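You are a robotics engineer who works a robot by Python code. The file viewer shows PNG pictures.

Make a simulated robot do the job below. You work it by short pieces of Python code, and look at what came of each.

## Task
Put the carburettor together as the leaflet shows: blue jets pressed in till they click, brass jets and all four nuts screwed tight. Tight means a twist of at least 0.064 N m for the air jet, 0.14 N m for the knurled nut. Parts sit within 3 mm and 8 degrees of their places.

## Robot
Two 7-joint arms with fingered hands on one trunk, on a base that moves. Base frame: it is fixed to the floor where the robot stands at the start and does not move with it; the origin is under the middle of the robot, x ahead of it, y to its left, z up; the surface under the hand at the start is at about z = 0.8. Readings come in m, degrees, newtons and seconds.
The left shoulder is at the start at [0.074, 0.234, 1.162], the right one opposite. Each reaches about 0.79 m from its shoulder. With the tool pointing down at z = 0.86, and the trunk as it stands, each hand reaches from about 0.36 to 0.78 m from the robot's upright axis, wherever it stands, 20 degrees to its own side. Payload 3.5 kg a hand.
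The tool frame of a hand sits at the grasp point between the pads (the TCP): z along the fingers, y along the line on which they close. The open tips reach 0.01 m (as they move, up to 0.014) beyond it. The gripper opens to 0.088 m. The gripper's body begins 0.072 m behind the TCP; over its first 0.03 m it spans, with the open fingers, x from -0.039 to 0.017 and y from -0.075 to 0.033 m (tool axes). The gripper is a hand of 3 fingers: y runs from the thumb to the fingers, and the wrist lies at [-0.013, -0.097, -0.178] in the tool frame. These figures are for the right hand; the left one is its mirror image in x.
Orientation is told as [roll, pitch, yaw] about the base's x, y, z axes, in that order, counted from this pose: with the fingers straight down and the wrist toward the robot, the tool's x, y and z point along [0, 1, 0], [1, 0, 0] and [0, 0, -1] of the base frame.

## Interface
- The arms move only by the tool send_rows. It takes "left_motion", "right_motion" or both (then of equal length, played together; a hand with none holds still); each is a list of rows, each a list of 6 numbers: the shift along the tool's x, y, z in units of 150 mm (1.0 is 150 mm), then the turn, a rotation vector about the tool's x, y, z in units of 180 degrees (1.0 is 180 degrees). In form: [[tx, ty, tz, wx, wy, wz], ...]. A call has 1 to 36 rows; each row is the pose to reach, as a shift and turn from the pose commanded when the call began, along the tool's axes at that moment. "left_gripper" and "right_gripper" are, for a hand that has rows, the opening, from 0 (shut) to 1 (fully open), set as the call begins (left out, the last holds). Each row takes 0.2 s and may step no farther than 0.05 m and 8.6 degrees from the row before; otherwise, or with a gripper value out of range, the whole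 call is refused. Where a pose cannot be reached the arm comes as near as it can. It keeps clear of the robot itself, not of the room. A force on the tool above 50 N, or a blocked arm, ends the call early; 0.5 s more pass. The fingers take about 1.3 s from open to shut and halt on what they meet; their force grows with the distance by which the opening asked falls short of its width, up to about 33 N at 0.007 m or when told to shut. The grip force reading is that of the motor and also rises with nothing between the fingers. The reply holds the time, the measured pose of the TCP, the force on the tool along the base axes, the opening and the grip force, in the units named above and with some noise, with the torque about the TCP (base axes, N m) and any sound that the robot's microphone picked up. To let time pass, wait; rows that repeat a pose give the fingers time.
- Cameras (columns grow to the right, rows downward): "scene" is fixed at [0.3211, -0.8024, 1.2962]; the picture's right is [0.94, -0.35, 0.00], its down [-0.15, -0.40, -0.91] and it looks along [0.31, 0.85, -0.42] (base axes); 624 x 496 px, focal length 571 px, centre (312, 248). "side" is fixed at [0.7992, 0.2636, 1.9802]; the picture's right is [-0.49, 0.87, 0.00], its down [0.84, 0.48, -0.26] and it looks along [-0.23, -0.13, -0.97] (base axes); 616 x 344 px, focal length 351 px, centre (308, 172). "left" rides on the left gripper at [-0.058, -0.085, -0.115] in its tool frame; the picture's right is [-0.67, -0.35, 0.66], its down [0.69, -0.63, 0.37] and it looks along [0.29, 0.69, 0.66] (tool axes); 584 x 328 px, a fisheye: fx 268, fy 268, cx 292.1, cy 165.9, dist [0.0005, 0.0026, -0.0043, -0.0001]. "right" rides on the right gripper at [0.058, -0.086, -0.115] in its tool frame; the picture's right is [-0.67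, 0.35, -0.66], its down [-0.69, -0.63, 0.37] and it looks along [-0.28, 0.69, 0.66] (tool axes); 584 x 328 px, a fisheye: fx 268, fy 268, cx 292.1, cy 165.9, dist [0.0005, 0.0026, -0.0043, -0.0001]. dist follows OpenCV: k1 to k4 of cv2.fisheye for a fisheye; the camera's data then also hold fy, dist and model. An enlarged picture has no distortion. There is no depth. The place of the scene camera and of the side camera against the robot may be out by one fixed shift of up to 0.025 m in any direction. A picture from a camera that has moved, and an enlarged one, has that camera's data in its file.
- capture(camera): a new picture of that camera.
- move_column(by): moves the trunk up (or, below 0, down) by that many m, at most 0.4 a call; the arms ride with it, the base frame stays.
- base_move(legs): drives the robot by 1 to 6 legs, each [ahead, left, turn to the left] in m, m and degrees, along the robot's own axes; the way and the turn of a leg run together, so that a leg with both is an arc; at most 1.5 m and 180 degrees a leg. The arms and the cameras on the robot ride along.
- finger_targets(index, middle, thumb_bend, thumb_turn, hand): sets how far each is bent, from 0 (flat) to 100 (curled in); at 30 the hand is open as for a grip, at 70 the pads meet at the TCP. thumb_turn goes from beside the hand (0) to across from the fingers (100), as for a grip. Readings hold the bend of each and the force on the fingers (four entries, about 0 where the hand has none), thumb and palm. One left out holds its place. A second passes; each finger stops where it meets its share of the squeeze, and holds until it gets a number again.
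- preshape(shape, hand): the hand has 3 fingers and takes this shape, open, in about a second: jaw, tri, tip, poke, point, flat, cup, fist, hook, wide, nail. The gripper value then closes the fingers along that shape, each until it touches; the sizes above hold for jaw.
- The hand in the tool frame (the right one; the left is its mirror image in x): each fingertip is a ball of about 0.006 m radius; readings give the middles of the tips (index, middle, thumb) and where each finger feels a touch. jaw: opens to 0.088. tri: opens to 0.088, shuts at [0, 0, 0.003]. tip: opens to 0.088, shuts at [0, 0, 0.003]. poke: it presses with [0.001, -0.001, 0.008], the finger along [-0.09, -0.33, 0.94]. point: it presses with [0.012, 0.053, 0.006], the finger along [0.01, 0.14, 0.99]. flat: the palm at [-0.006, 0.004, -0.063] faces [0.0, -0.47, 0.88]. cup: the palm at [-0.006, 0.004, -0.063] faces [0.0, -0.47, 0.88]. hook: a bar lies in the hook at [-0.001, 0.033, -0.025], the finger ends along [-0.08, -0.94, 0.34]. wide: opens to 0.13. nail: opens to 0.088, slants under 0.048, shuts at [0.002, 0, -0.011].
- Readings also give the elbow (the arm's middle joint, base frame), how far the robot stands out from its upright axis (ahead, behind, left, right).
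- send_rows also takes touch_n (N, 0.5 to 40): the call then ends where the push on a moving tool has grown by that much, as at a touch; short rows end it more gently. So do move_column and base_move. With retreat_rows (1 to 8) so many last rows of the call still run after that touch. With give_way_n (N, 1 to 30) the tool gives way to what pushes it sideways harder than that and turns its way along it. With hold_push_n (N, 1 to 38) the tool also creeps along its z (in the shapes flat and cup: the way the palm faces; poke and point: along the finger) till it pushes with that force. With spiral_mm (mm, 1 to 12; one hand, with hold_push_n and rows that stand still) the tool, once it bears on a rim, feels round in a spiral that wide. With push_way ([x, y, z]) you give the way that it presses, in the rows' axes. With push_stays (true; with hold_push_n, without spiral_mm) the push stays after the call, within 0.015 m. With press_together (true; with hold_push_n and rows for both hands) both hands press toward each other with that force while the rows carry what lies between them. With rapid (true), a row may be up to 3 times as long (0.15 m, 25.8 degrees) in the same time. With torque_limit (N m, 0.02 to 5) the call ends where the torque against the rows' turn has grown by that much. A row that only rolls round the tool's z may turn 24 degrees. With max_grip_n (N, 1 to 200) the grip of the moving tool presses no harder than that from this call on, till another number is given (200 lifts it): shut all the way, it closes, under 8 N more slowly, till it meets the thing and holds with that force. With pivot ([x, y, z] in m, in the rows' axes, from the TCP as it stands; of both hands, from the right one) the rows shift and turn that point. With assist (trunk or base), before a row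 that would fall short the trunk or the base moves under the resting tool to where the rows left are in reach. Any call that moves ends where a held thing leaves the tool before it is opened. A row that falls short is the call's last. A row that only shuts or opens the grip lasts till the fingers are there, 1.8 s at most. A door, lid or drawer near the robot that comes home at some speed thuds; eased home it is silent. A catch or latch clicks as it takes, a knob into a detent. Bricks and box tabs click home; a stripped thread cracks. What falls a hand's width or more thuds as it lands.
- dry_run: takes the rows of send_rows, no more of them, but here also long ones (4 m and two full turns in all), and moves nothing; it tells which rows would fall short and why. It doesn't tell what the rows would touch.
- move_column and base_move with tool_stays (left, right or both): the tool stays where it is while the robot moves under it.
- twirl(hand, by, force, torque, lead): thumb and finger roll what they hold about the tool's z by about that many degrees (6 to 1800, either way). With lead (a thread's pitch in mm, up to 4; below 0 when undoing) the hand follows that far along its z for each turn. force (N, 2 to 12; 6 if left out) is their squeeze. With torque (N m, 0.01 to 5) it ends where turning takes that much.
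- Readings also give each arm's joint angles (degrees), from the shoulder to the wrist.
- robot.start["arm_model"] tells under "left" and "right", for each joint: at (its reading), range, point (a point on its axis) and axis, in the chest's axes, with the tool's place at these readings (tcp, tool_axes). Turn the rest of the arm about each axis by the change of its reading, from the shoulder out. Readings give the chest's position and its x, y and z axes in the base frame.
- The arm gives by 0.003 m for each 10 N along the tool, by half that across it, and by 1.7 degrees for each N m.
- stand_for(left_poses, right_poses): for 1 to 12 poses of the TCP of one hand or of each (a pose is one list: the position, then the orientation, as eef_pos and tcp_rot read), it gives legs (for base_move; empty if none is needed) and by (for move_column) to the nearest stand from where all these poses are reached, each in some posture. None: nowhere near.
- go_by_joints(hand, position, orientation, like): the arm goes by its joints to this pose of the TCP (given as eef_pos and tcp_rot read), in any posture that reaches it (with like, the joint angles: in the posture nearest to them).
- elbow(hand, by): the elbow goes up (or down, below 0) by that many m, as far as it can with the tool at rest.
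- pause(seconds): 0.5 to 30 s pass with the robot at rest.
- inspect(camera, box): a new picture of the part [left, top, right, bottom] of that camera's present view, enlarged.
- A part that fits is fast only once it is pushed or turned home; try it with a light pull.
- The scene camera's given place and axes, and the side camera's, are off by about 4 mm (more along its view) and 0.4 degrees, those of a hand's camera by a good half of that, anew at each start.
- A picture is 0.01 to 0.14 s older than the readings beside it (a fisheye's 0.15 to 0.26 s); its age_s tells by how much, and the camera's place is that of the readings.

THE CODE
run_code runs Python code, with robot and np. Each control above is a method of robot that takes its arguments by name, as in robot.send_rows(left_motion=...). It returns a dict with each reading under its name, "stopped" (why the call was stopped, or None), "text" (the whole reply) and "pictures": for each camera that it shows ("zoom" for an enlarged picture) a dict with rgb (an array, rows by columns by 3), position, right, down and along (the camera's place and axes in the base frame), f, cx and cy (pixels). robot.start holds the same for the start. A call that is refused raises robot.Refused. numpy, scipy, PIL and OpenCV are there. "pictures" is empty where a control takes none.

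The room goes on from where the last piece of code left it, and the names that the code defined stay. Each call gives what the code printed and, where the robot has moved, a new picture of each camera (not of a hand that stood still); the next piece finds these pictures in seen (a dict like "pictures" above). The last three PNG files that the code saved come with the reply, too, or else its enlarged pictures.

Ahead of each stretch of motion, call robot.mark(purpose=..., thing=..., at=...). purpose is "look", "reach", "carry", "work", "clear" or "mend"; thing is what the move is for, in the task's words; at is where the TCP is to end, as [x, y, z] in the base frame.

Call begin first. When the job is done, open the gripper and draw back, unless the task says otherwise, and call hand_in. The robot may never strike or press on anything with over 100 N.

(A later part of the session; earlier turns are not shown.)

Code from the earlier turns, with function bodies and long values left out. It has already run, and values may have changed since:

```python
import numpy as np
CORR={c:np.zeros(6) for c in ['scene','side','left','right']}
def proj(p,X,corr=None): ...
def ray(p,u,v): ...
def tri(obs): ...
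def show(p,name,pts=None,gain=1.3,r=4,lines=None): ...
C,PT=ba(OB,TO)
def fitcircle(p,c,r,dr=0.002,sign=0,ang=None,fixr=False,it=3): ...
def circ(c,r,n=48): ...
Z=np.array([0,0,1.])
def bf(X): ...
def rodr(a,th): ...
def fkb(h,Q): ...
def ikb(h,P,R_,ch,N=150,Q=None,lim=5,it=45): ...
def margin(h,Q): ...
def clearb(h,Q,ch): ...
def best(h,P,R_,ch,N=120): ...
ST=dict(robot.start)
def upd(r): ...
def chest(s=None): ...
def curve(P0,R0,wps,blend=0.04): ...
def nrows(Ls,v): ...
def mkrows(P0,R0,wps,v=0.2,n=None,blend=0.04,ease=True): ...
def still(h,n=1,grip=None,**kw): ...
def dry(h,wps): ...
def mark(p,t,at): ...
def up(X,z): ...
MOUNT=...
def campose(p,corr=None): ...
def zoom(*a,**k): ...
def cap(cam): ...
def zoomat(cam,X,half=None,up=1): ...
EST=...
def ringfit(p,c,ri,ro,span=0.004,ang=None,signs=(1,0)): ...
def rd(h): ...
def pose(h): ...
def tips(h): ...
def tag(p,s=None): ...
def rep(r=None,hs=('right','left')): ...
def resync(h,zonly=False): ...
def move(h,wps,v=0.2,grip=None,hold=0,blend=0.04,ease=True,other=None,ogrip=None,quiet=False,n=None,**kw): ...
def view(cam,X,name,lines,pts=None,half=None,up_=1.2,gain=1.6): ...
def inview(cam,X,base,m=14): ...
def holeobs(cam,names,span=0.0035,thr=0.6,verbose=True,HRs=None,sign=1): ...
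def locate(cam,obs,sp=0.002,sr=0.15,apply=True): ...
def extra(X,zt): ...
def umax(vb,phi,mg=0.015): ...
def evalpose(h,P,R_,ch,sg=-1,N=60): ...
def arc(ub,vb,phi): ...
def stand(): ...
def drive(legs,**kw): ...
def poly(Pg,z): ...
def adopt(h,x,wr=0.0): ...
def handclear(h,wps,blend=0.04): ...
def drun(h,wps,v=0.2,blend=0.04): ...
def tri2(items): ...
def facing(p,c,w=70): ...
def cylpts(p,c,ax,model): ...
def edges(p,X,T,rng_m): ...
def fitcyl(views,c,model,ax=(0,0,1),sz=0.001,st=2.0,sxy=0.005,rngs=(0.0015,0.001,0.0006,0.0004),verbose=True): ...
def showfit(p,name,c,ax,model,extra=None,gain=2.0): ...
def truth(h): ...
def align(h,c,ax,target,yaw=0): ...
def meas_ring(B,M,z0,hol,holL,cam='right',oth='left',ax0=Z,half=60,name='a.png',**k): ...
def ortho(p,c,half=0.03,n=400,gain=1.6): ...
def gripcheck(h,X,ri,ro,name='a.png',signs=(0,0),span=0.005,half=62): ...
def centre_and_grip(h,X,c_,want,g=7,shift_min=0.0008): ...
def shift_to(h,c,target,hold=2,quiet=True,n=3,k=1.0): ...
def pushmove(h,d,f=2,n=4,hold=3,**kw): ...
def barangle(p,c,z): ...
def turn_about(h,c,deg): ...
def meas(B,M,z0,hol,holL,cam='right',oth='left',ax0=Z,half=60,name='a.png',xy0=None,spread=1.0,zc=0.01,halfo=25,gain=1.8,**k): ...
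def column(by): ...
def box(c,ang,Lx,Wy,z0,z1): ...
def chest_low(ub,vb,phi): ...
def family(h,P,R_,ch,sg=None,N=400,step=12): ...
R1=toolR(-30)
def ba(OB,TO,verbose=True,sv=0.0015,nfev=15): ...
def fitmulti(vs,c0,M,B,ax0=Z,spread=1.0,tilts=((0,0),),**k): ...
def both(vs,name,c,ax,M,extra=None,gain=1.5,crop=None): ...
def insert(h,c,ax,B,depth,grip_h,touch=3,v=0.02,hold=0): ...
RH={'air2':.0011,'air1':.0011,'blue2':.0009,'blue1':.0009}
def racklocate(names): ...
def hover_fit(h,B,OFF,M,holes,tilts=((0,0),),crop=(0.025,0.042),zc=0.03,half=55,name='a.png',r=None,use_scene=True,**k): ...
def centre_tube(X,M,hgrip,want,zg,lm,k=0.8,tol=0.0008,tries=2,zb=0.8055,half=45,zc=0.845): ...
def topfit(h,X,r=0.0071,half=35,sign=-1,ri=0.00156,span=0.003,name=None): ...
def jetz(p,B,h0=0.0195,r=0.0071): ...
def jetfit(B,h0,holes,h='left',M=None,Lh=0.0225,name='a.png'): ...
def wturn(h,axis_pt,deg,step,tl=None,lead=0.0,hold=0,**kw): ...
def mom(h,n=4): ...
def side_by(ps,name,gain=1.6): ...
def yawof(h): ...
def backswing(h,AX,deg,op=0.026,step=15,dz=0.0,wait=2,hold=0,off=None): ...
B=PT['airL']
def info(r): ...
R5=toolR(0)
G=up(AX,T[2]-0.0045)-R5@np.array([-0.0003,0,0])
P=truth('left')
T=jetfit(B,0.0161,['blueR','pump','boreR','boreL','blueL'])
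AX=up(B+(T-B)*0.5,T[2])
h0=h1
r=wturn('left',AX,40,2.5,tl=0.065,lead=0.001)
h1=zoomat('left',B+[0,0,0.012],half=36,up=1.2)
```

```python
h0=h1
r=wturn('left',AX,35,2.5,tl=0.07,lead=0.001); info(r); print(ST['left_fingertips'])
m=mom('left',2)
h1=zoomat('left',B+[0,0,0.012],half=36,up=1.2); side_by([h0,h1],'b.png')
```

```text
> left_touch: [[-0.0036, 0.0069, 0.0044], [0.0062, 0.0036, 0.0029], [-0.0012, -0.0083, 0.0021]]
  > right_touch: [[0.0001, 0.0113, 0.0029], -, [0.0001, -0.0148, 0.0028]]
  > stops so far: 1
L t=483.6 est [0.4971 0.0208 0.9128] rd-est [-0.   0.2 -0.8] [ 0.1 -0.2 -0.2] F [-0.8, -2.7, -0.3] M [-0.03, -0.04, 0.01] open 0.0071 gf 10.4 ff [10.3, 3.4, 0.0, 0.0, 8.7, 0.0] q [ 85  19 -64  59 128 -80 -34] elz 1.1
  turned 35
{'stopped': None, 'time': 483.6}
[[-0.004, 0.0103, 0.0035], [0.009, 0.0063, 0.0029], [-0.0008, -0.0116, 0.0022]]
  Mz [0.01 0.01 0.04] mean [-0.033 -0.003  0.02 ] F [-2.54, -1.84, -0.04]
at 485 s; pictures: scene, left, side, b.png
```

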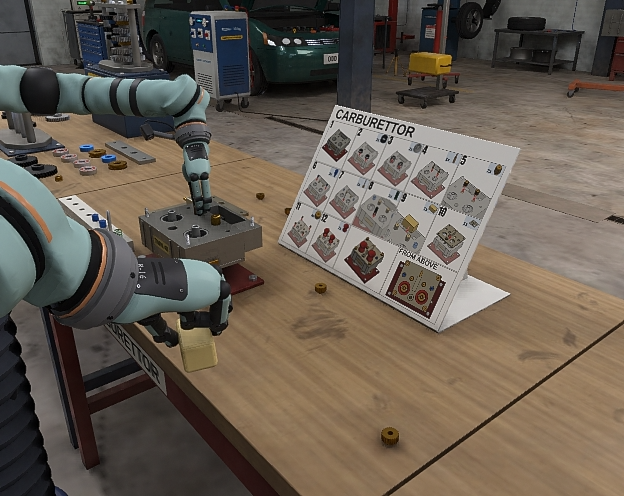

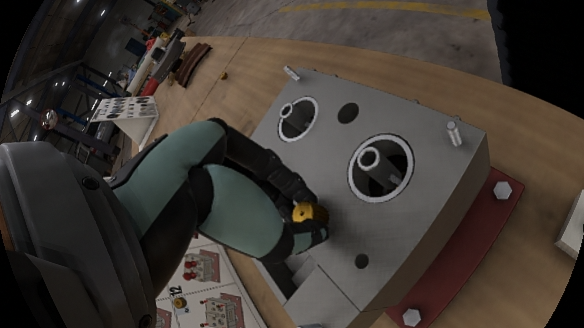

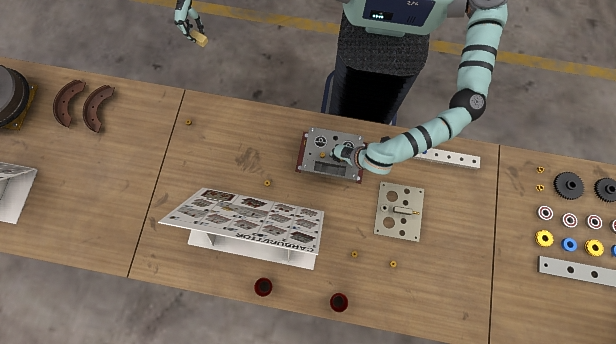

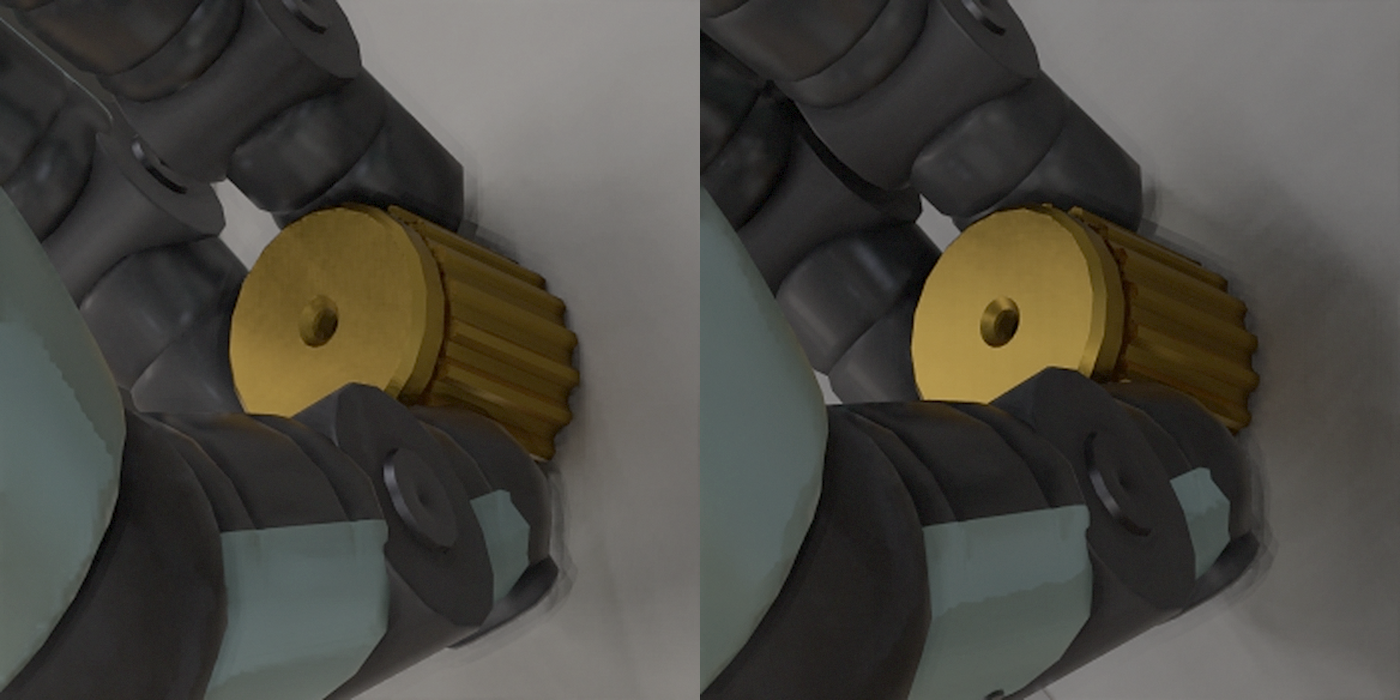

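```python
r=backswing('left',AX,95,hold=2); rep(r,('left',))
T=jetfit(B,0.016,['blueR','pump','boreR','boreL','blueL'])
T1=jetfit(PT['airR'],0.016,['blueR','pump','boreR','boreL','blueL'],name='b.png')
```

```text
> left_mean force: [-0.1, -0.04, -0.03]
  > right_touch: [[-0.0001, 0.0121, 0.0033], -, [0.0, -0.0155, 0.0026]]
  > stops so far: 1
L t=488.3 est [0.4969 0.0221 0.9128] rd-est [1.9 1.2 0.1] [ 0.1 -0.3 -0.1] F [0.3, 0.4, 0.6] M [0.01, 0.01, 0.0] open 0.0259 gf 0.0 ff [0.1, 0.1, 0.1, 0.0, 0.0, 0.0] q [ 99  23 -89  89  77 -81 111] elz 1.17
['blueR', 'pump', 'boreR', 'boreL']
  locate left dpos(bench) [1.1 0.1 0.5] drot [-0.05 -0.01  0.04] res mm 0.21
  score 211 top-hole [ 0.05  0.19 16.  ] top in tool [-1.1 -1.4 -4.2]
['blueR', 'pump', 'boreR', 'boreL']
  locate left dpos(bench) [1.09 0.11 0.5 ] drot [-0.05 -0.02  0.04] res mm 0.25
  score 235 top-hole [-0.01  0.12 16.07] top in tool [-62.1   9.1  -4.3]
at 488 s; pictures: scene, left, side, a.png, b.png
```

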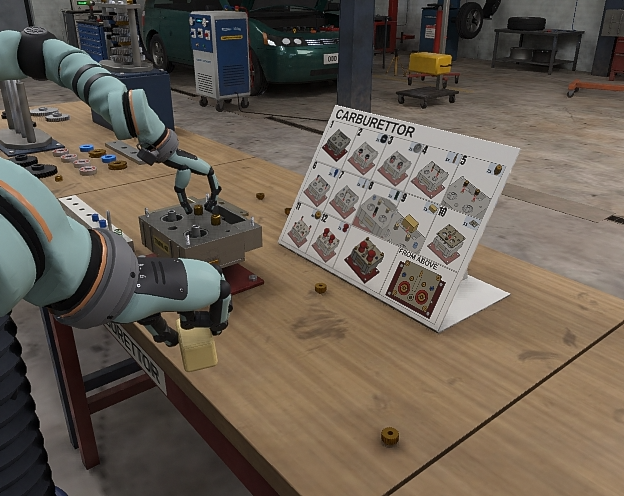

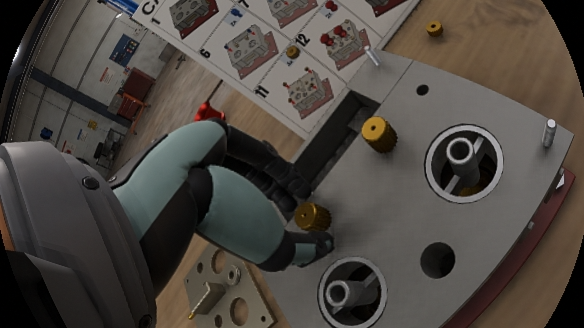

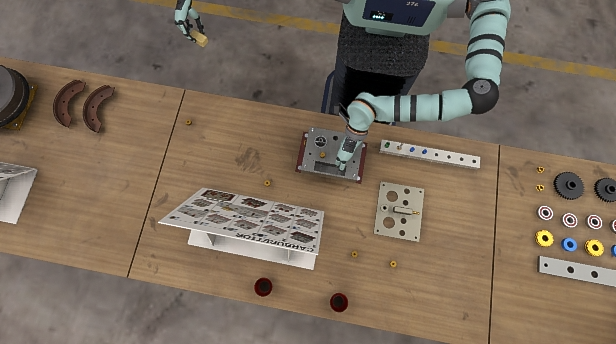

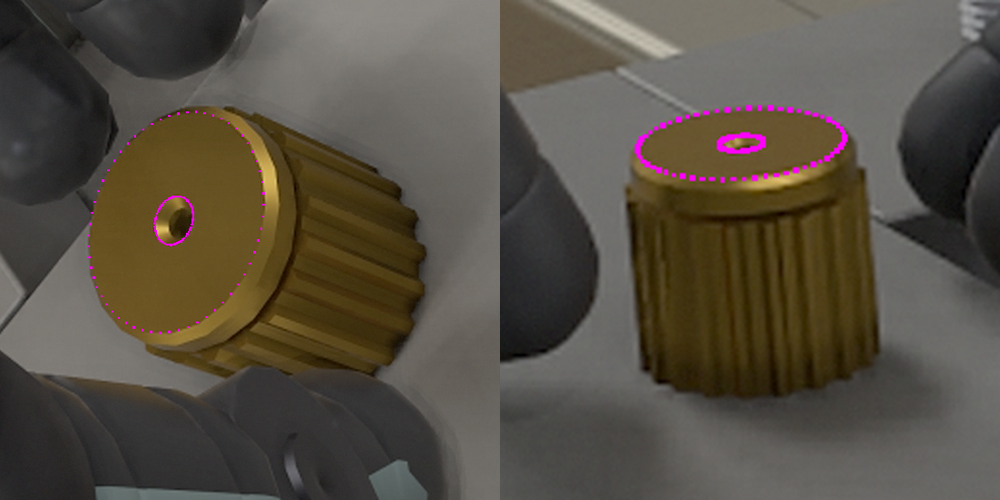

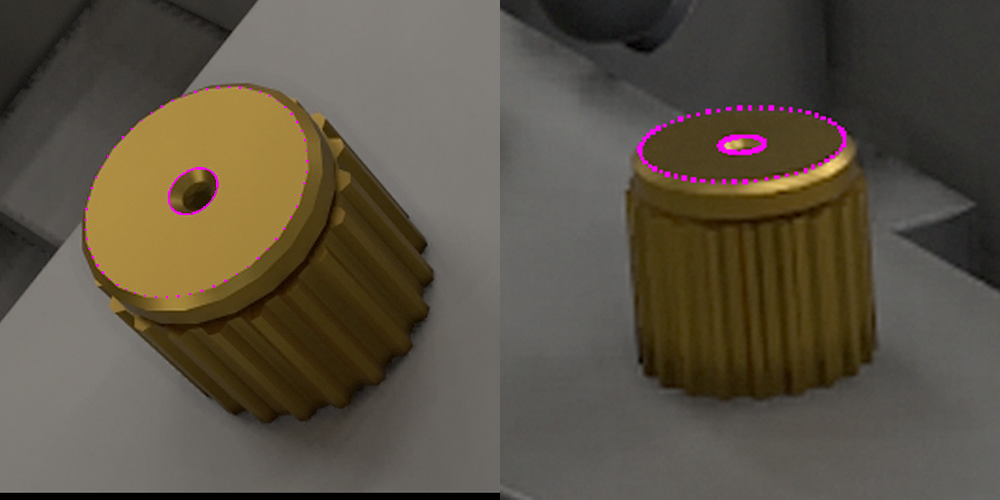

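```python
P=truth('left'); R_=pose('left')[1]; EST['left']=(P,R_)
r=move('left',[(P+R_@np.array([-0.0005,-0.0004,0]),R_)],n=1,grip=0,hold=4,max_grip_n=15); print(ST['left_fingertips'])
h0=zoomat('left',B+[0,0,0.012],half=36,up=1.2)
r=wturn('left',AX,50,2,tl=0.08,lead=0.001); info(r); print(ST['left_fingertips'])
m=mom('left',3)
h1=zoomat('left',B+[0,0,0.012],half=36,up=1.2); side_by([h0,h1],'b.png')
```

```text
> left_mean force: [0.05, 0.84, 0.06]
  > left_touch: [[-0.0043, 0.006, 0.0026], [0.0051, 0.0018, 0.0023], [-0.0008, -0.0092, 0.002]]
  > right_touch: [[-0.0003, 0.0111, 0.0032], -, [0.0005, -0.0164, 0.003]]
  > stops so far: 1
L t=490.9 est [0.4975 0.0218 0.9133] rd-est [ 0.1  0.2 -1.1] [ 0.1 -0.3 -0.1] F [-1.4, 3.4, -0.5] M [0.02, 0.0, -0.01] open 0.0078 gf 15.4 ff [7.5, 3.8, 0.1, 0.1, 10.1, 0.0] q [ 99  23 -89  89  77 -81 111] elz 1.17
[[-0.0069, 0.0093, 0.0027], [0.0085, 0.0048, 0.003], [0.0003, -0.0132, 0.0018]]
STOPPED: stopped in row 13 (left hand): the torque grew by the amount asked; the commanded pose is now the measured one
  > left_touch: [[-0.0065, 0.0045, 0.0032], [0.0061, 0.001, 0.0055], [-0.0004, -0.0084, 0.002]]
  > right_touch: [[0.0, 0.0113, 0.0028], -, [-0.0004, -0.0162, 0.003]]
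  > stops so far: 1
  > stopped in row 13 (left hand): the torque grew by the amount asked; the commanded pose is now the measured one
L t=494.5 est [0.4976 0.0213 0.9132] rd-est [-0.2  0.4 -2.9] [-0.1  0.  -0.1] F [-2.1, 1.0, -0.6] M [0.0, 0.0, 0.13] open 0.005 gf 14.4 ff [8.7, 5.7, 0.1, 0.1, 13.7, 0.1] q [ 95  28 -85  90  75 -64  78] elz 1.15
  turned 23.6
{'stopped': 'stopped in row 13 (left hand): the torque grew by the amount asked; the commanded pose is now the measured one', 'time': 494.5, 'stopped in row 13 (left hand)': 'the torque grew by the amount asked; the commanded pose is now the measured one'}
[[-0.0079, 0.0077, 0.003], [0.0097, 0.0037, 0.0027], [-0.0008, -0.0121, 0.0015]]
  Mz [0.13 0.1  0.12 0.1 ] mean [ 0.002 -0.01   0.112] F [-1.97, 0.82, 0.01]
at 496 s; pictures: scene, left, side, b.png
```

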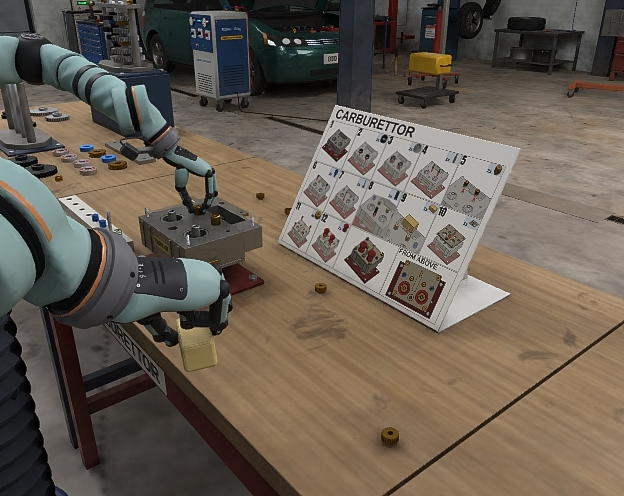

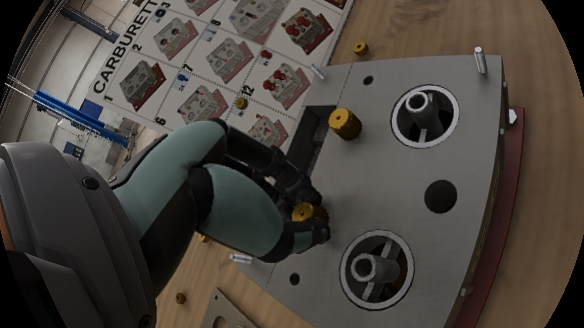

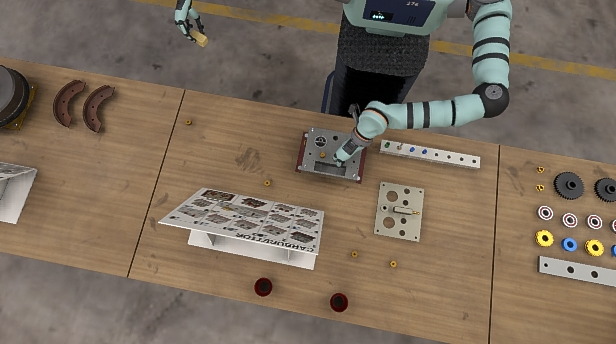

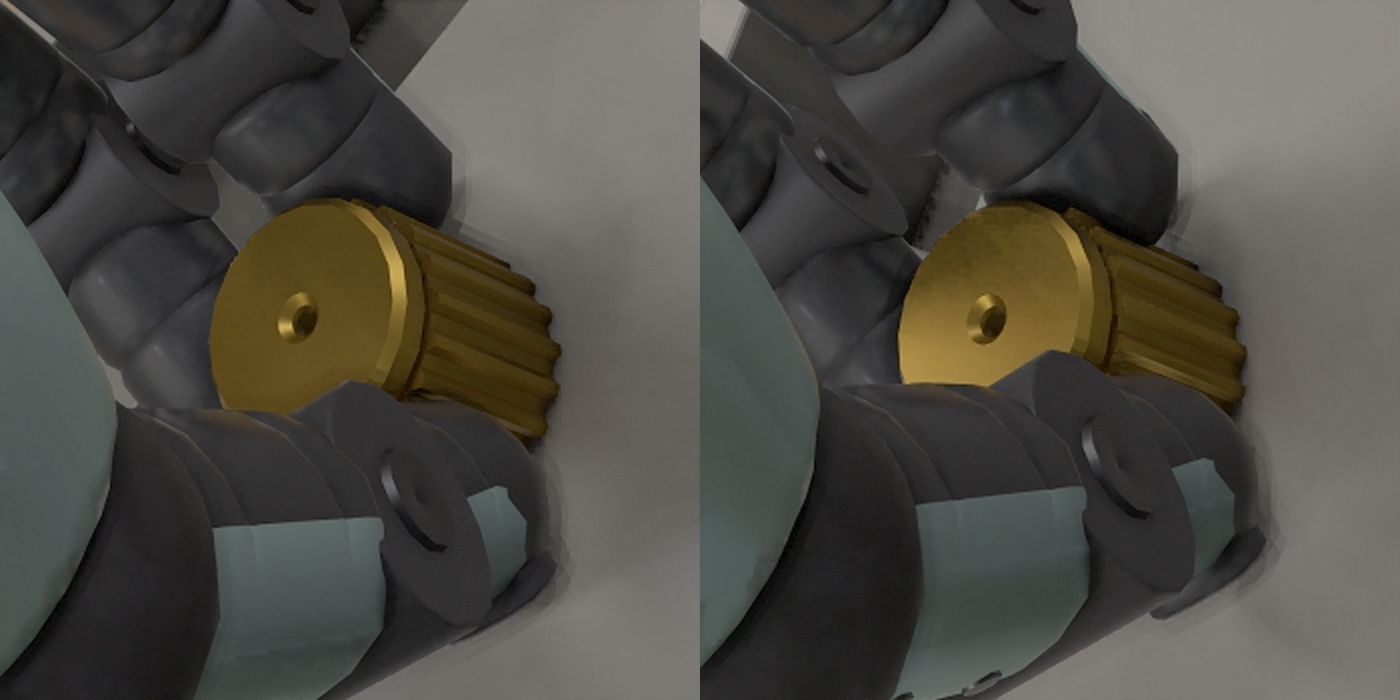

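```python
mark('clear','brass air jet',up(pose('left')[0],0.96))
r=still('left',1,grip=0.03)
resync('left'); P,R_=pose('left'); X=PT['blue2']; H=up(X,0.866)
wps=[(up(P,0.965),R_,0.03),(up(X,0.95),R1,0.05),(H,R1)]
mark('reach','blue jet',up(X,0.8365))
r=move('left',wps,v=0.25)
r=upd(robot.preshape(shape='tip',hand='left')); rep(r,('left',))
x=racklocate(['blue1','blue2'])
pz=view('left',X,'a.png',[circ(X,0.006)],half=70)
for n in ('air1','air2'):
    Xh=up(PT[n],0.8263)
    if inview('left',Xh,cap('left')):
        p=zoomat('left',Xh,half=30); print(n,[bf(a) if np.ndim(a) else a for a in fitcircle(p,Xh,0.0063,dr=0.002,sign=1)])
```

```text
> left_mean force: [-0.68, 0.5, -0.39]
  > right_touch: [[0.0002, 0.0113, 0.0029], -, [0.0008, -0.0169, 0.0024]]
  > stops so far: 1
L t=497.5 est [0.4976 0.0213 0.9132] rd-est [-0.5  0.4 -3.1] [-0.1  0.  -0.2] F [-0.3, 1.1, 0.0] M [0.01, 0.0, 0.02] open 0.0301 gf 0.1 ff [0.0, 0.0, 0.0, 0.1, 0.0, 0.0] q [ 95  28 -85  91  75 -64  78] elz 1.15
  > right_touch: [[0.0004, 0.0116, 0.0023], -, [0.0009, -0.0153, 0.0031]]
  > stops so far: 1
L t=500.2 est [0.3956 0.2977 0.866 ] rd-est [2.1 1.6 1.1] [-0.  -0.1 -0.2] F [-0.3, -0.7, -0.8] M [0.01, -0.03, 0.03] open 0.0306 gf 0.0 ff [0.1, 0.0, 0.0, 0.1, 0.1, 0.0] q [ 73  80 -86 132  54 -50  72] elz 1.16
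  > right_touch: [[0.0003, 0.0118, 0.0021], -, [0.0006, -0.0158, 0.0031]]
  > stops so far: 1
L t=501.1 est [0.3956 0.2977 0.866 ] rd-est [2.2 1.5 1.3] [-0.  -0.1 -0.2] F [0.4, -0.2, -0.5] M [0.02, -0.02, 0.05] open 0.0763 gf 0.1 ff [0.1, 0.0, 0.0, 0.0, 0.0, 0.0] q [ 73  80 -86 132  55 -50  72] elz 1.16
    blue1 score 0.92 d [-3.79  0.66] res 0.12
    blue2 score 0.88 d [-4.18 -0.13] res 0.19
  locate left dpos(bench) [ 2.15 -0.05  2.69] drot [0.02 0.03 0.05] res mm 0.15
air1 [array([0.3949, 0.3411, 0.8263]), np.float64(0.007819037130210064), 0.0002498410038837126]
at 502 s; pictures: scene, left, side, a.png
```

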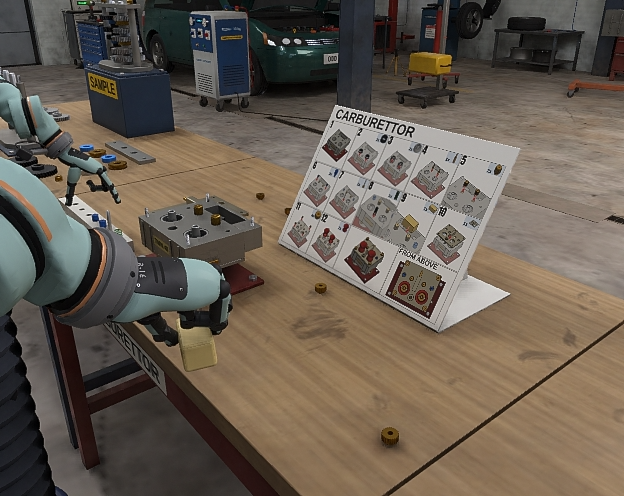

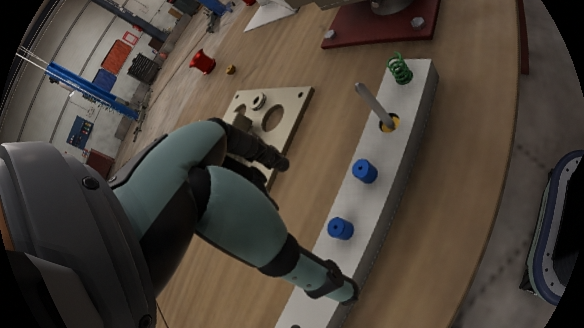

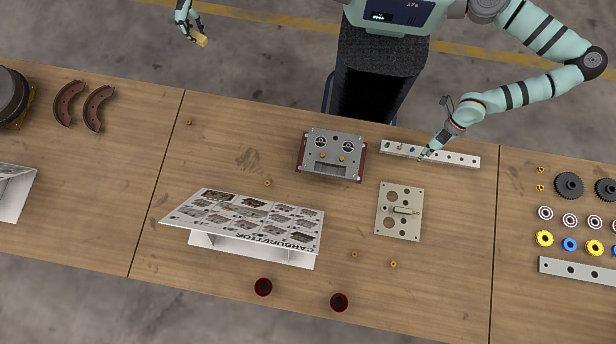

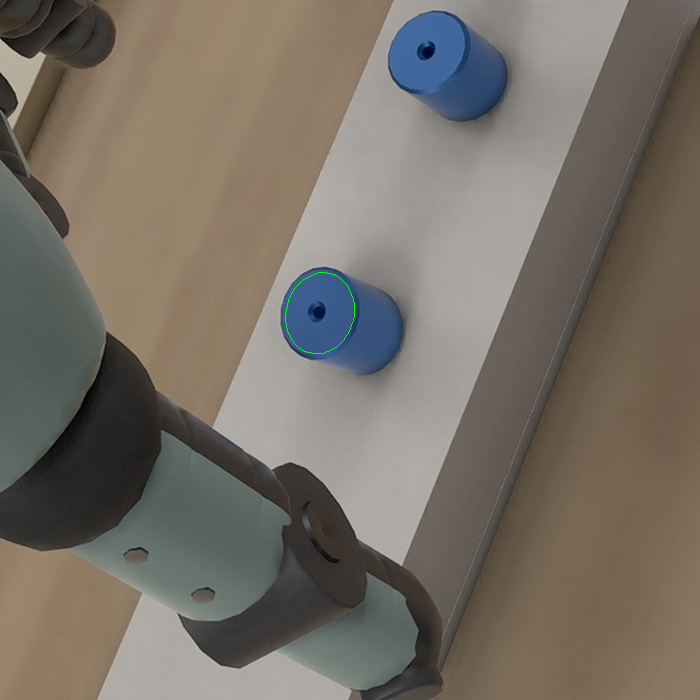

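```python
pz=zoomat('left',X,half=28,up=1.2); XJ,rj,e=fitcircle(pz,X+[0,0,0.0005],0.006,dr=0.0006,sign=-1); print(bf(XJ),rj,e, fitcircle(pz,XJ,0.0014,dr=0.0005)[1:])
Xh=up(PT['plunger'],0.8263); p=zoomat('left',Xh,half=26,up=1.2); ch,rh,e=fitcircle(p,Xh,0.0085,dr=0.002,sign=1); print('plunger hole',bf(ch),rh,e); show(p,'b.png',lines=[circ(ch,rh)],gain=1.4)
PT['rp']=ch; RH['rp']=rh
P=truth('left'); EST['left']=(P,R1)
G=up(XJ,0.8368)-R1@np.array([0,-0.001,0])
r=move('left',[(up(P+(G-P)*0.9,0.853),R1,0.005),(up(P+(G-P)*0.9,G[2]),R1)],v=0.05,grip=0.028,hold=2)
x=racklocate(['blue1','blue2','rp']); P=truth('left'); print((XJ-P)@R1*1000, ST['left_fingertips'])
pz=view('left',X,'a.png',[circ(XJ,rj)],half=45)
```

```text
[0.3957 0.2978 0.84  ] 0.006264792115528273 4.616035464286017e-05 (np.float64(0.001558565798141404), 2.7666115494714787e-05)
plunger hole [0.3957 0.2124 0.8263] 0.008602612054697357 3.8915659315253044e-05
  > left_mean force: [-0.06, 0.06, 0.29]
  > right_touch: [[-0.0006, 0.0122, 0.0029], -, [-0.0006, -0.016, 0.0037]]
  > stops so far: 1
L t=506.6 est [0.3967 0.2973 0.8368] rd-est [-1.5  1.9 -1.6] [-0.  -0.1 -0.3] F [-0.2, -0.4, -0.9] M [-0.01, -0.04, 0.01] open 0.0255 gf 0.1 ff [0.1, 0.0, 0.0, 0.1, 0.1, 0.0] q [ 69  77 -87 129  47 -49  75] elz 1.14
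    blue1 score 0.92 d [0.4 0.8] res 0.1
    blue2 score 0.84 d [0.03 0.76] res 0.11
    rp score 0.85 d [0.13 0.86] res 0.04
  locate left dpos(bench) [-0.24 -0.79  0.1 ] drot [0.   0.01 0.01] res mm 0.17
[ 0.7048 -1.266  -3.0615] [[-0.001, 0.0198, 0.0038], [0.0075, -0.0027, -0.0405], [0.0011, -0.0218, 0.0025]]
at 507 s; pictures: scene, left, side, b.png, a.png
```

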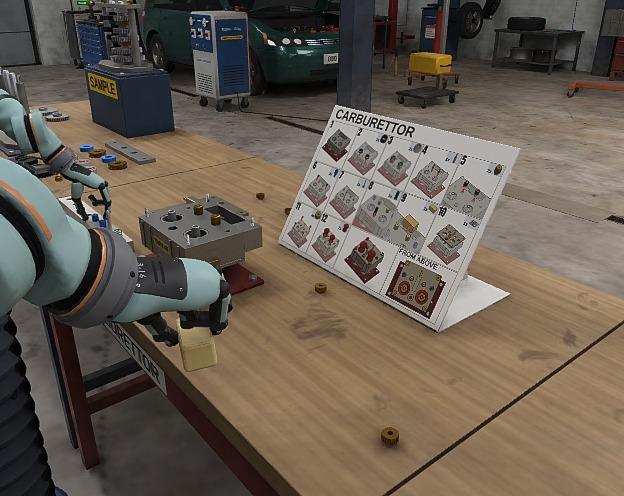

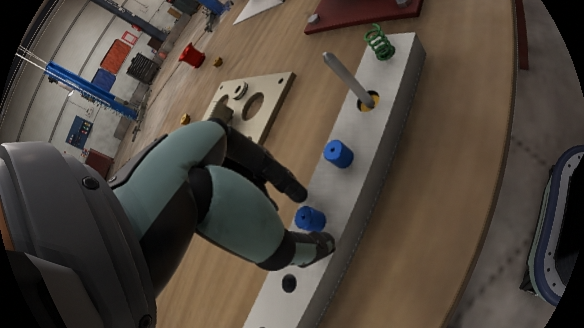

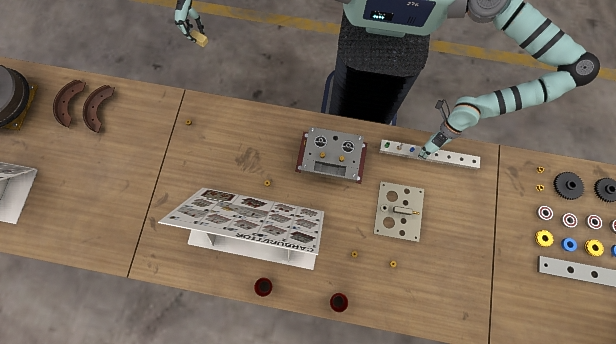

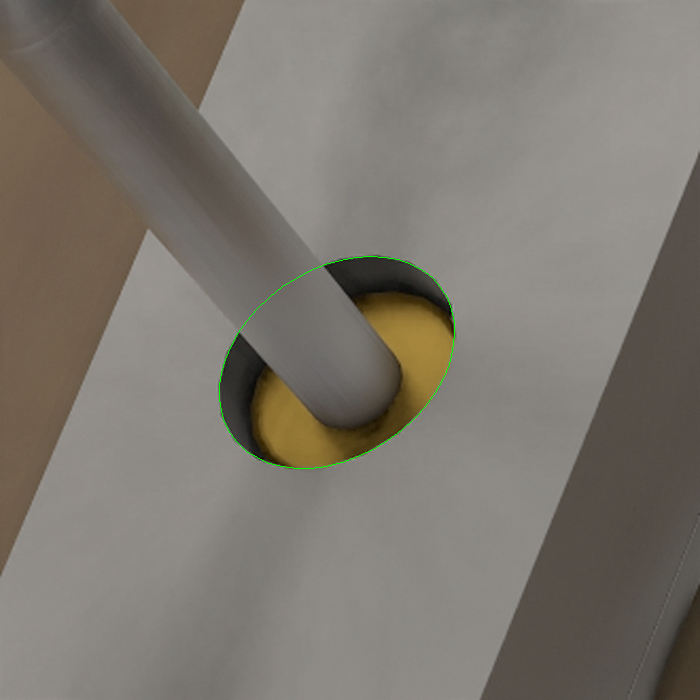

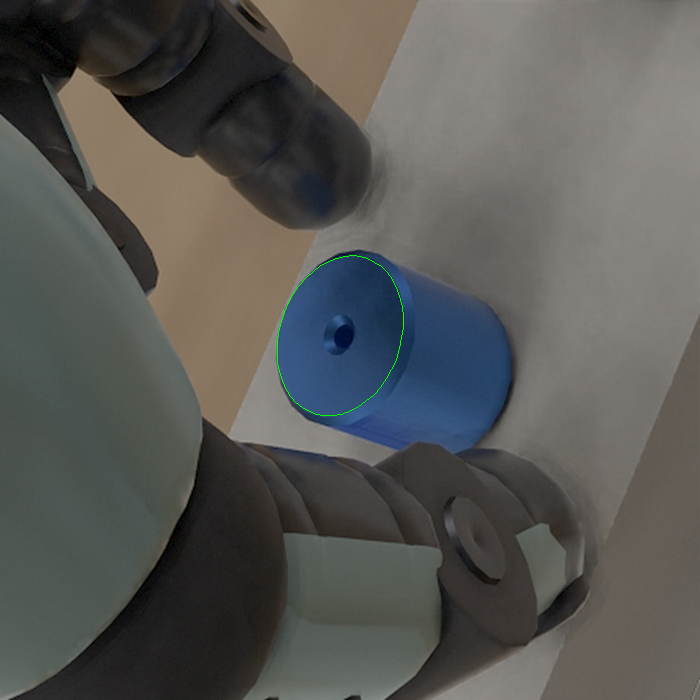

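```python
P=truth('left'); EST['left']=(P,R1)
r=move('left',[(P+R1@np.array([0.0004,0,0]),R1)],n=1,grip=0,hold=6,max_grip_n=8)
x=racklocate(['blue1','blue2','rp']); P=truth('left'); EST['left']=(P,R1); JOFF=(XJ-P)@R1; print(JOFF*1000,ST['left_fingertips'])
B=PT['blueR']; Hh=up(B,0.942)-R1@(JOFF*[1,1,0])
if ST['left_opening']>0.002 and ST['left_gripper_force']>6:
    mark('carry','blue jet',up(Hh,0.912))
    r=move('left',[(up(P,0.86),R1)],v=0.04,quiet=True)
    print(ST['left_opening'],ST['left_finger forces'],r['stopped'])
    if ST['left_finger forces'][0]>4 and not r['stopped']:
        wps=[(up(P,0.96),R1,0.05),(up(Hh,0.98),R1,0.02),(Hh,R1)]
        r=move('left',wps,v=0.2,hold=2)
        vs=[zoomat('left',B+[0,0,0.025],half=50,up=1.3),zoomat('scene',B+[0,0,0.025],half=36,up=1.3)]
        show(vs[0],'a.png',gain=1.5); show(vs[1],'b.png',gain=1.5)
```

```text
> left_mean force: [-0.18, -0.11, -0.01]
  > left_touch: [[0.0001, 0.0055, 0.0041], -, [0.0013, -0.0077, 0.0032]]
  > right_touch: [[-0.0003, 0.0118, 0.0022], -, [0.0007, -0.0163, 0.0023]]
  > stops so far: 1
L t=509.0 est [0.3967 0.2969 0.8369] rd-est [-1.3  2.3 -1.7] [-0.  -0.1 -0.2] F [-0.3, -0.2, 0.6] M [0.02, 0.01, -0.01] open 0.0075 gf 7.5 ff [6.9, 0.0, 0.0, 0.0, 7.0, 0.0] q [ 69  77 -87 129  47 -49  75] elz 1.14
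    blue1 score 0.92 d [0.51 0.33] res 0.1
    blue2 score 0.88 d [0.71 0.96] res 0.09
    rp score 0.84 d [0.25 0.37] res 0.03
  locate left dpos(bench) [ 0.35 -0.8  -1.05] drot [-0.04 -0.06 -0.04] res mm 0.16
[ 0.8239 -1.9728 -4.1117] [[-0.0007, 0.0086, 0.0041], [0.0074, -0.0022, -0.0485], [0.0003, -0.0117, 0.0033]]
0.0075 [7.0, 0.0, 0.0, 0.1, 6.9, 0.1] None
  > left_mean force: [-0.01, 0.1, -0.32]
  > left_touch: [[-0.0002, 0.0059, 0.0032], -, [0.0003, -0.0065, 0.0013]]
  > right_touch: [[-0.0002, 0.0117, 0.0036], -, [0.0005, -0.016, 0.0031]]
  > stops so far: 1
L t=515.3 est [ 0.4974 -0.0822  0.942 ] rd-est [-2.2  0.3 -1.2] [-0.  -0.1 -0.2] F [0.7, 0.2, 0.2] M [0.02, 0.0, 0.0] open 0.0086 gf 8.4 ff [7.3, 0.0, 0.0, 0.0, 6.9, 0.1] q [102  10 -83  71  81 -69  81] elz 1.17
at 515 s; pictures: scene, left, side, a.png, b.png
```

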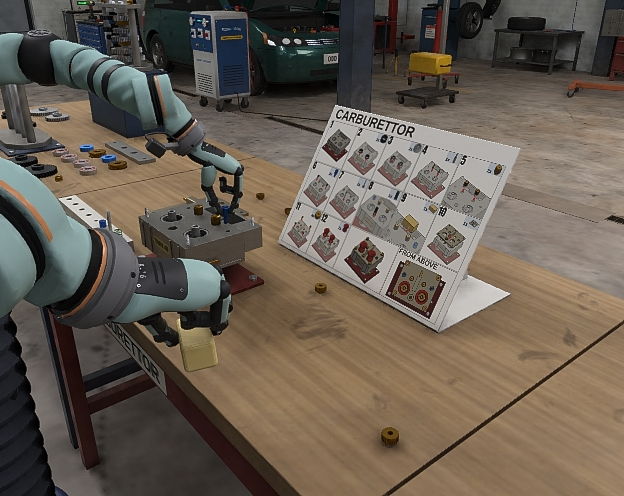

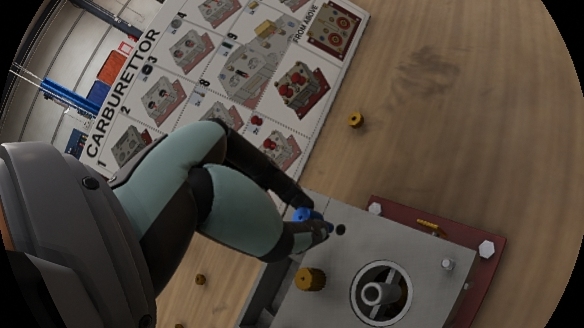

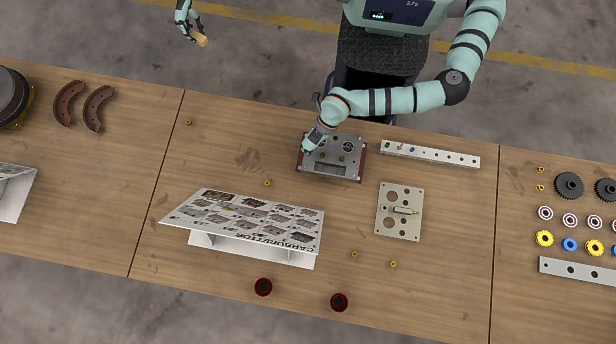

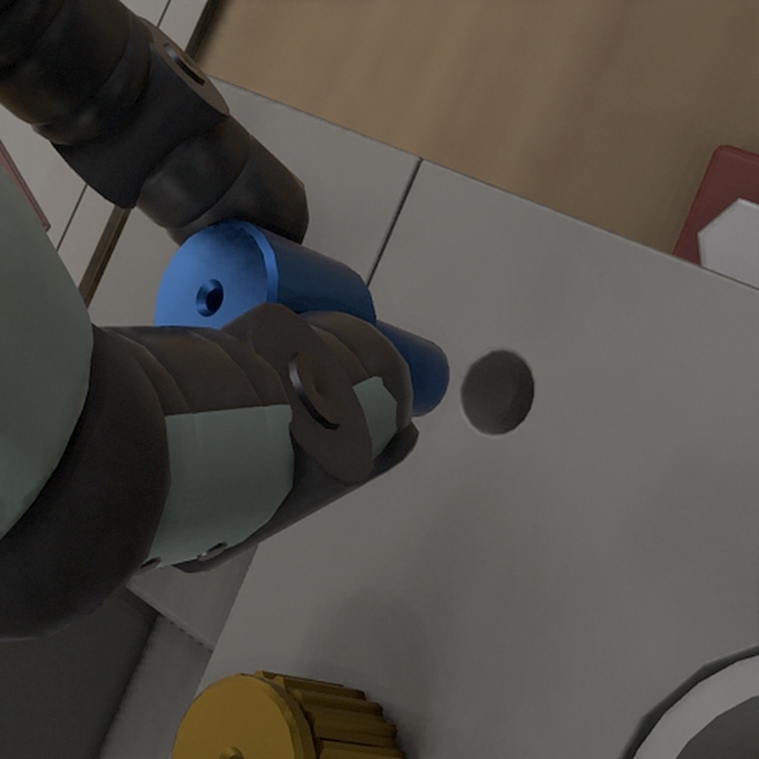

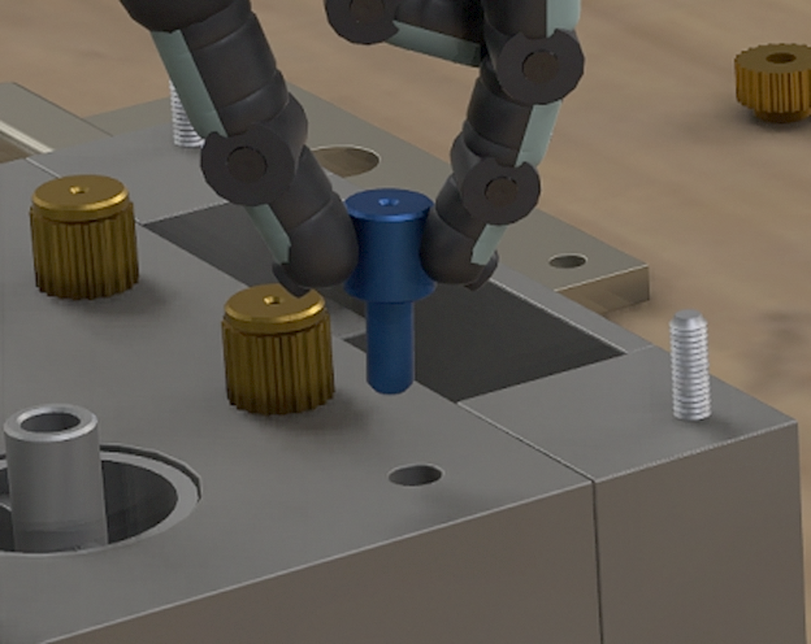

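```python
o=holeobs('left',['blueR','pump','boreR'],span=0.005); x=locate('left',o,sr=0.08)
T,e=tri([(vs[0],209,297),(vs[1],388,202)]); print('top',bf(T-B)*1000,e)
def prof(p,T,pts):
    for name,(u,v) in pts.items():
        t,d=ray(p,u,v); n=(T-t)*[1,1,0]; n/=np.linalg.norm(n); k=((T-t)@n)/(d@n); Xp=t+d*k; side=np.cross(n,Z)
        print(name,round((Xp-T)@side*1000,1),round((Xp[2]-T[2])*1000,1))
prof(vs[1],T,dict(sl=(367,378),sr=(414,377),bl=(371,387),br=(410,386),hl=(347,287),hr=(435,285)))
BLUE=[('c',0.00626,0.0305,0),('c',0.00156,0.0305,0),('s',0.0036,0.002,0.013),('c',0.003,0.0,1,60),('c',0.00685,0.017,1,60)]
c,ax=fitmulti(vs,T-0.0305*Z,BLUE,B,tilts=((0,0),(3,0),(0,3),(-3,0),(0,-3)))
both(vs,'a.png',c,ax,BLUE,[circ(B,0.00415)],crop=(0.012,0.026))
```

```text
blueR score 1.0 d [ 2.26 -0.8 ] res 0.03
    boreR score 0.99 d [ 2.47 -1.24] res 0.06
  locate left dpos(bench) [-2.97  0.84  1.19] drot [ 0.02 -0.    0.07] res mm 0.1
top [-0.5816  1.4106 44.3262] [np.float64(0.42), np.float64(0.42)]
sl -5.2 -28.5
sr 1.9 -28.7
bl -4.7 -30.0
br 1.2 -30.2
hl -7.2 -13.6
hr 5.9 -14.0
   score 250 part-hole mm [-0.99  1.6  13.6 ] tilt [ 1.7 -0.3]
   score 248 part-hole mm [-0.99  1.59 13.61] tilt [ 1.7 -0.3]
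   score 245 part-hole mm [-0.74  1.51 13.27] tilt [1.  1.4]
at 515 s; pictures: a.png
```

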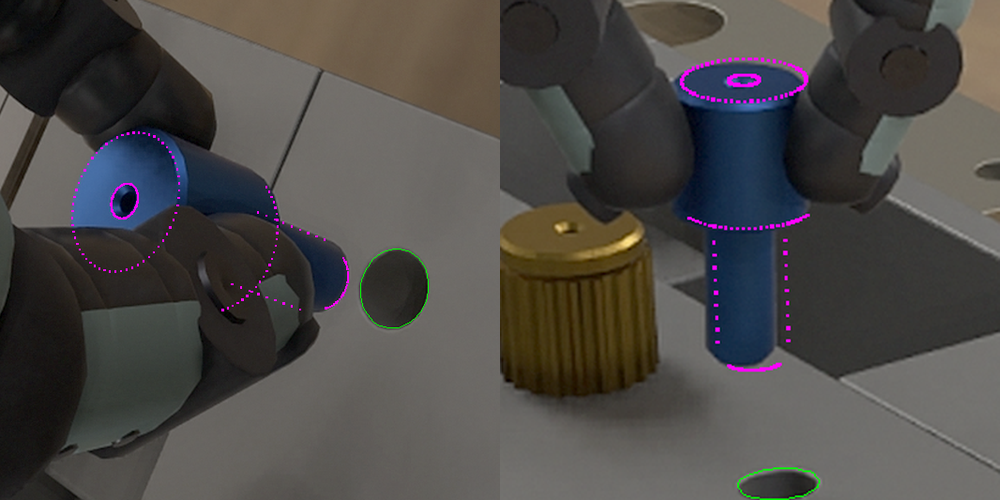

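```python
PT['jR']=PT['airR']+[0,0,0.016]; PT['jL']=PT['airL']+[0,0,0.016]
TOPS={'jR':(0.00156,0.0071),'jL':(0.00156,0.0071)}
_holeobs0=holeobs
def holeobs(cam,names,span=0.0035,thr=0.6,verbose=True,HRs=None,sign=1):
    out=_holeobs0(cam,[n for n in names if n not in TOPS],span=span,thr=thr,verbose=verbose,HRs=HRs,sign=sign)
    base=cap(cam)
    for n in names:
        if n not in TOPS or not inview(cam,PT[n],base): continue
        ri,ro=TOPS[n]; X=PT[n]; uv=proj(base,circ(X,ro+span+0.002)); half=max(np.ptp(uv[:,0]),np.ptp(uv[:,1]))/2
        p=zoomat(cam,X,half=max(half,22) if cam in MOUNT else None)
        c_,s=ringfit(p,X,ri,ro,span=span,signs=(0,0)); c2,r2,e=fitcircle(p,c_,ri,dr=0.0004,sign=0,fixr=True)
        if verbose: print('   ',n,'score',s,'d',(bf(c2-X)*1000)[:2].round(2),'res',round(e*1000,2))
        if s>0.9 and e<0.00012: out[n]=(p,*proj(p,c2))
    return out
CORR.pop(('left',round(ST['time'],2)),None)
o=holeobs('left',['blueR','pump','boreR','jR','jL'],span=0.005); x=locate('left',o,sr=0.08)
T,e=tri([(vs[0],209,297),(vs[1],388,202)]); print('top',bf(T-B)*1000,e)
BLUE=[('c',0.00626,0.030,0),('c',0.00156,0.030,0),('s',0.00355,0.002,0.013),('c',0.00355,0.001,1,60),('c',0.0067,0.0162,1,60)]
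c,ax=fitmulti(vs,T-0.030*Z,BLUE,B,tilts=((0,0),(3,0),(0,3),(-3,0),(0,-3),(3,-3)))
both(vs,'a.png',c,ax,BLUE,[circ(B,0.00415)],crop=(0.012,0.026))
```

```text
blueR score 1.0 d [ 2.27 -0.8 ] res 0.03
    boreR score 0.99 d [ 2.46 -1.25] res 0.07
    jR score 1.37 d [ 2.24 -0.79] res 0.03
  locate left dpos(bench) [-2.66  0.8   0.51] drot [0.02 0.   0.12] res mm 0.3
top [-0.7306  1.3055 44.3073] [np.float64(0.31), np.float64(0.31)]
   score 295 part-hole mm [-2.15  1.59 14.18] tilt [ 3.4 -0.4]
   score 293 part-hole mm [-2.19  1.54 14.17] tilt [ 3.6 -0.4]
   score 292 part-hole mm [-2.18  1.54 14.17] tilt [ 3.6 -0.4]
at 515 s; pictures: a.png
```

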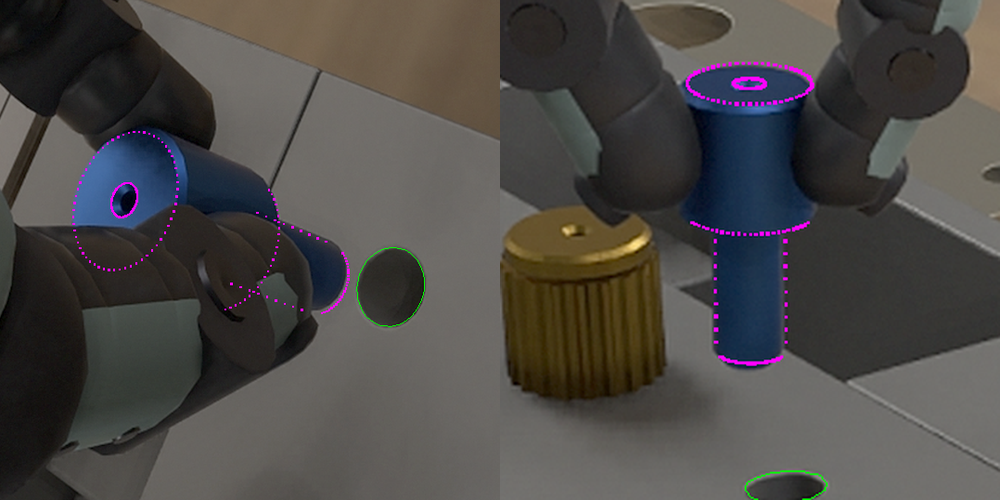

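```python
P=truth('left'); JB=(c-P)@pose('left')[1]
Pa,Ra=align('left',c,ax,B+[0,0,0.003])
r=move('left',[(Pa,Ra)],n=5,hold=2,quiet=True)
LM=['blueR','blueL','pump','boreR','boreL','jR','jL']
c,ax,vs=hover_fit('left',B,JB,BLUE,LM,tilts=((0,0),(2,0),(0,2),(0,-2)),crop=(0.012,0.024),zc=0.016,half=45,r=0.00415)
```

```text
holes ['blueR', 'boreR', 'jR']
  locate left dpos(bench) [0.07 0.65 0.43] drot [0.03 0.01 0.2 ] res mm 0.27
   score 273 part-hole mm [-0.12  0.54  3.77] tilt [-0.   0.3]
   score 272 part-hole mm [-0.09  0.58  3.75] tilt [-0.   0.2]
   score 267 part-hole mm [-0.26  0.77  3.72] tilt [ 0.3 -0.2]
at 517 s; pictures: scene, left, side, a.png
```

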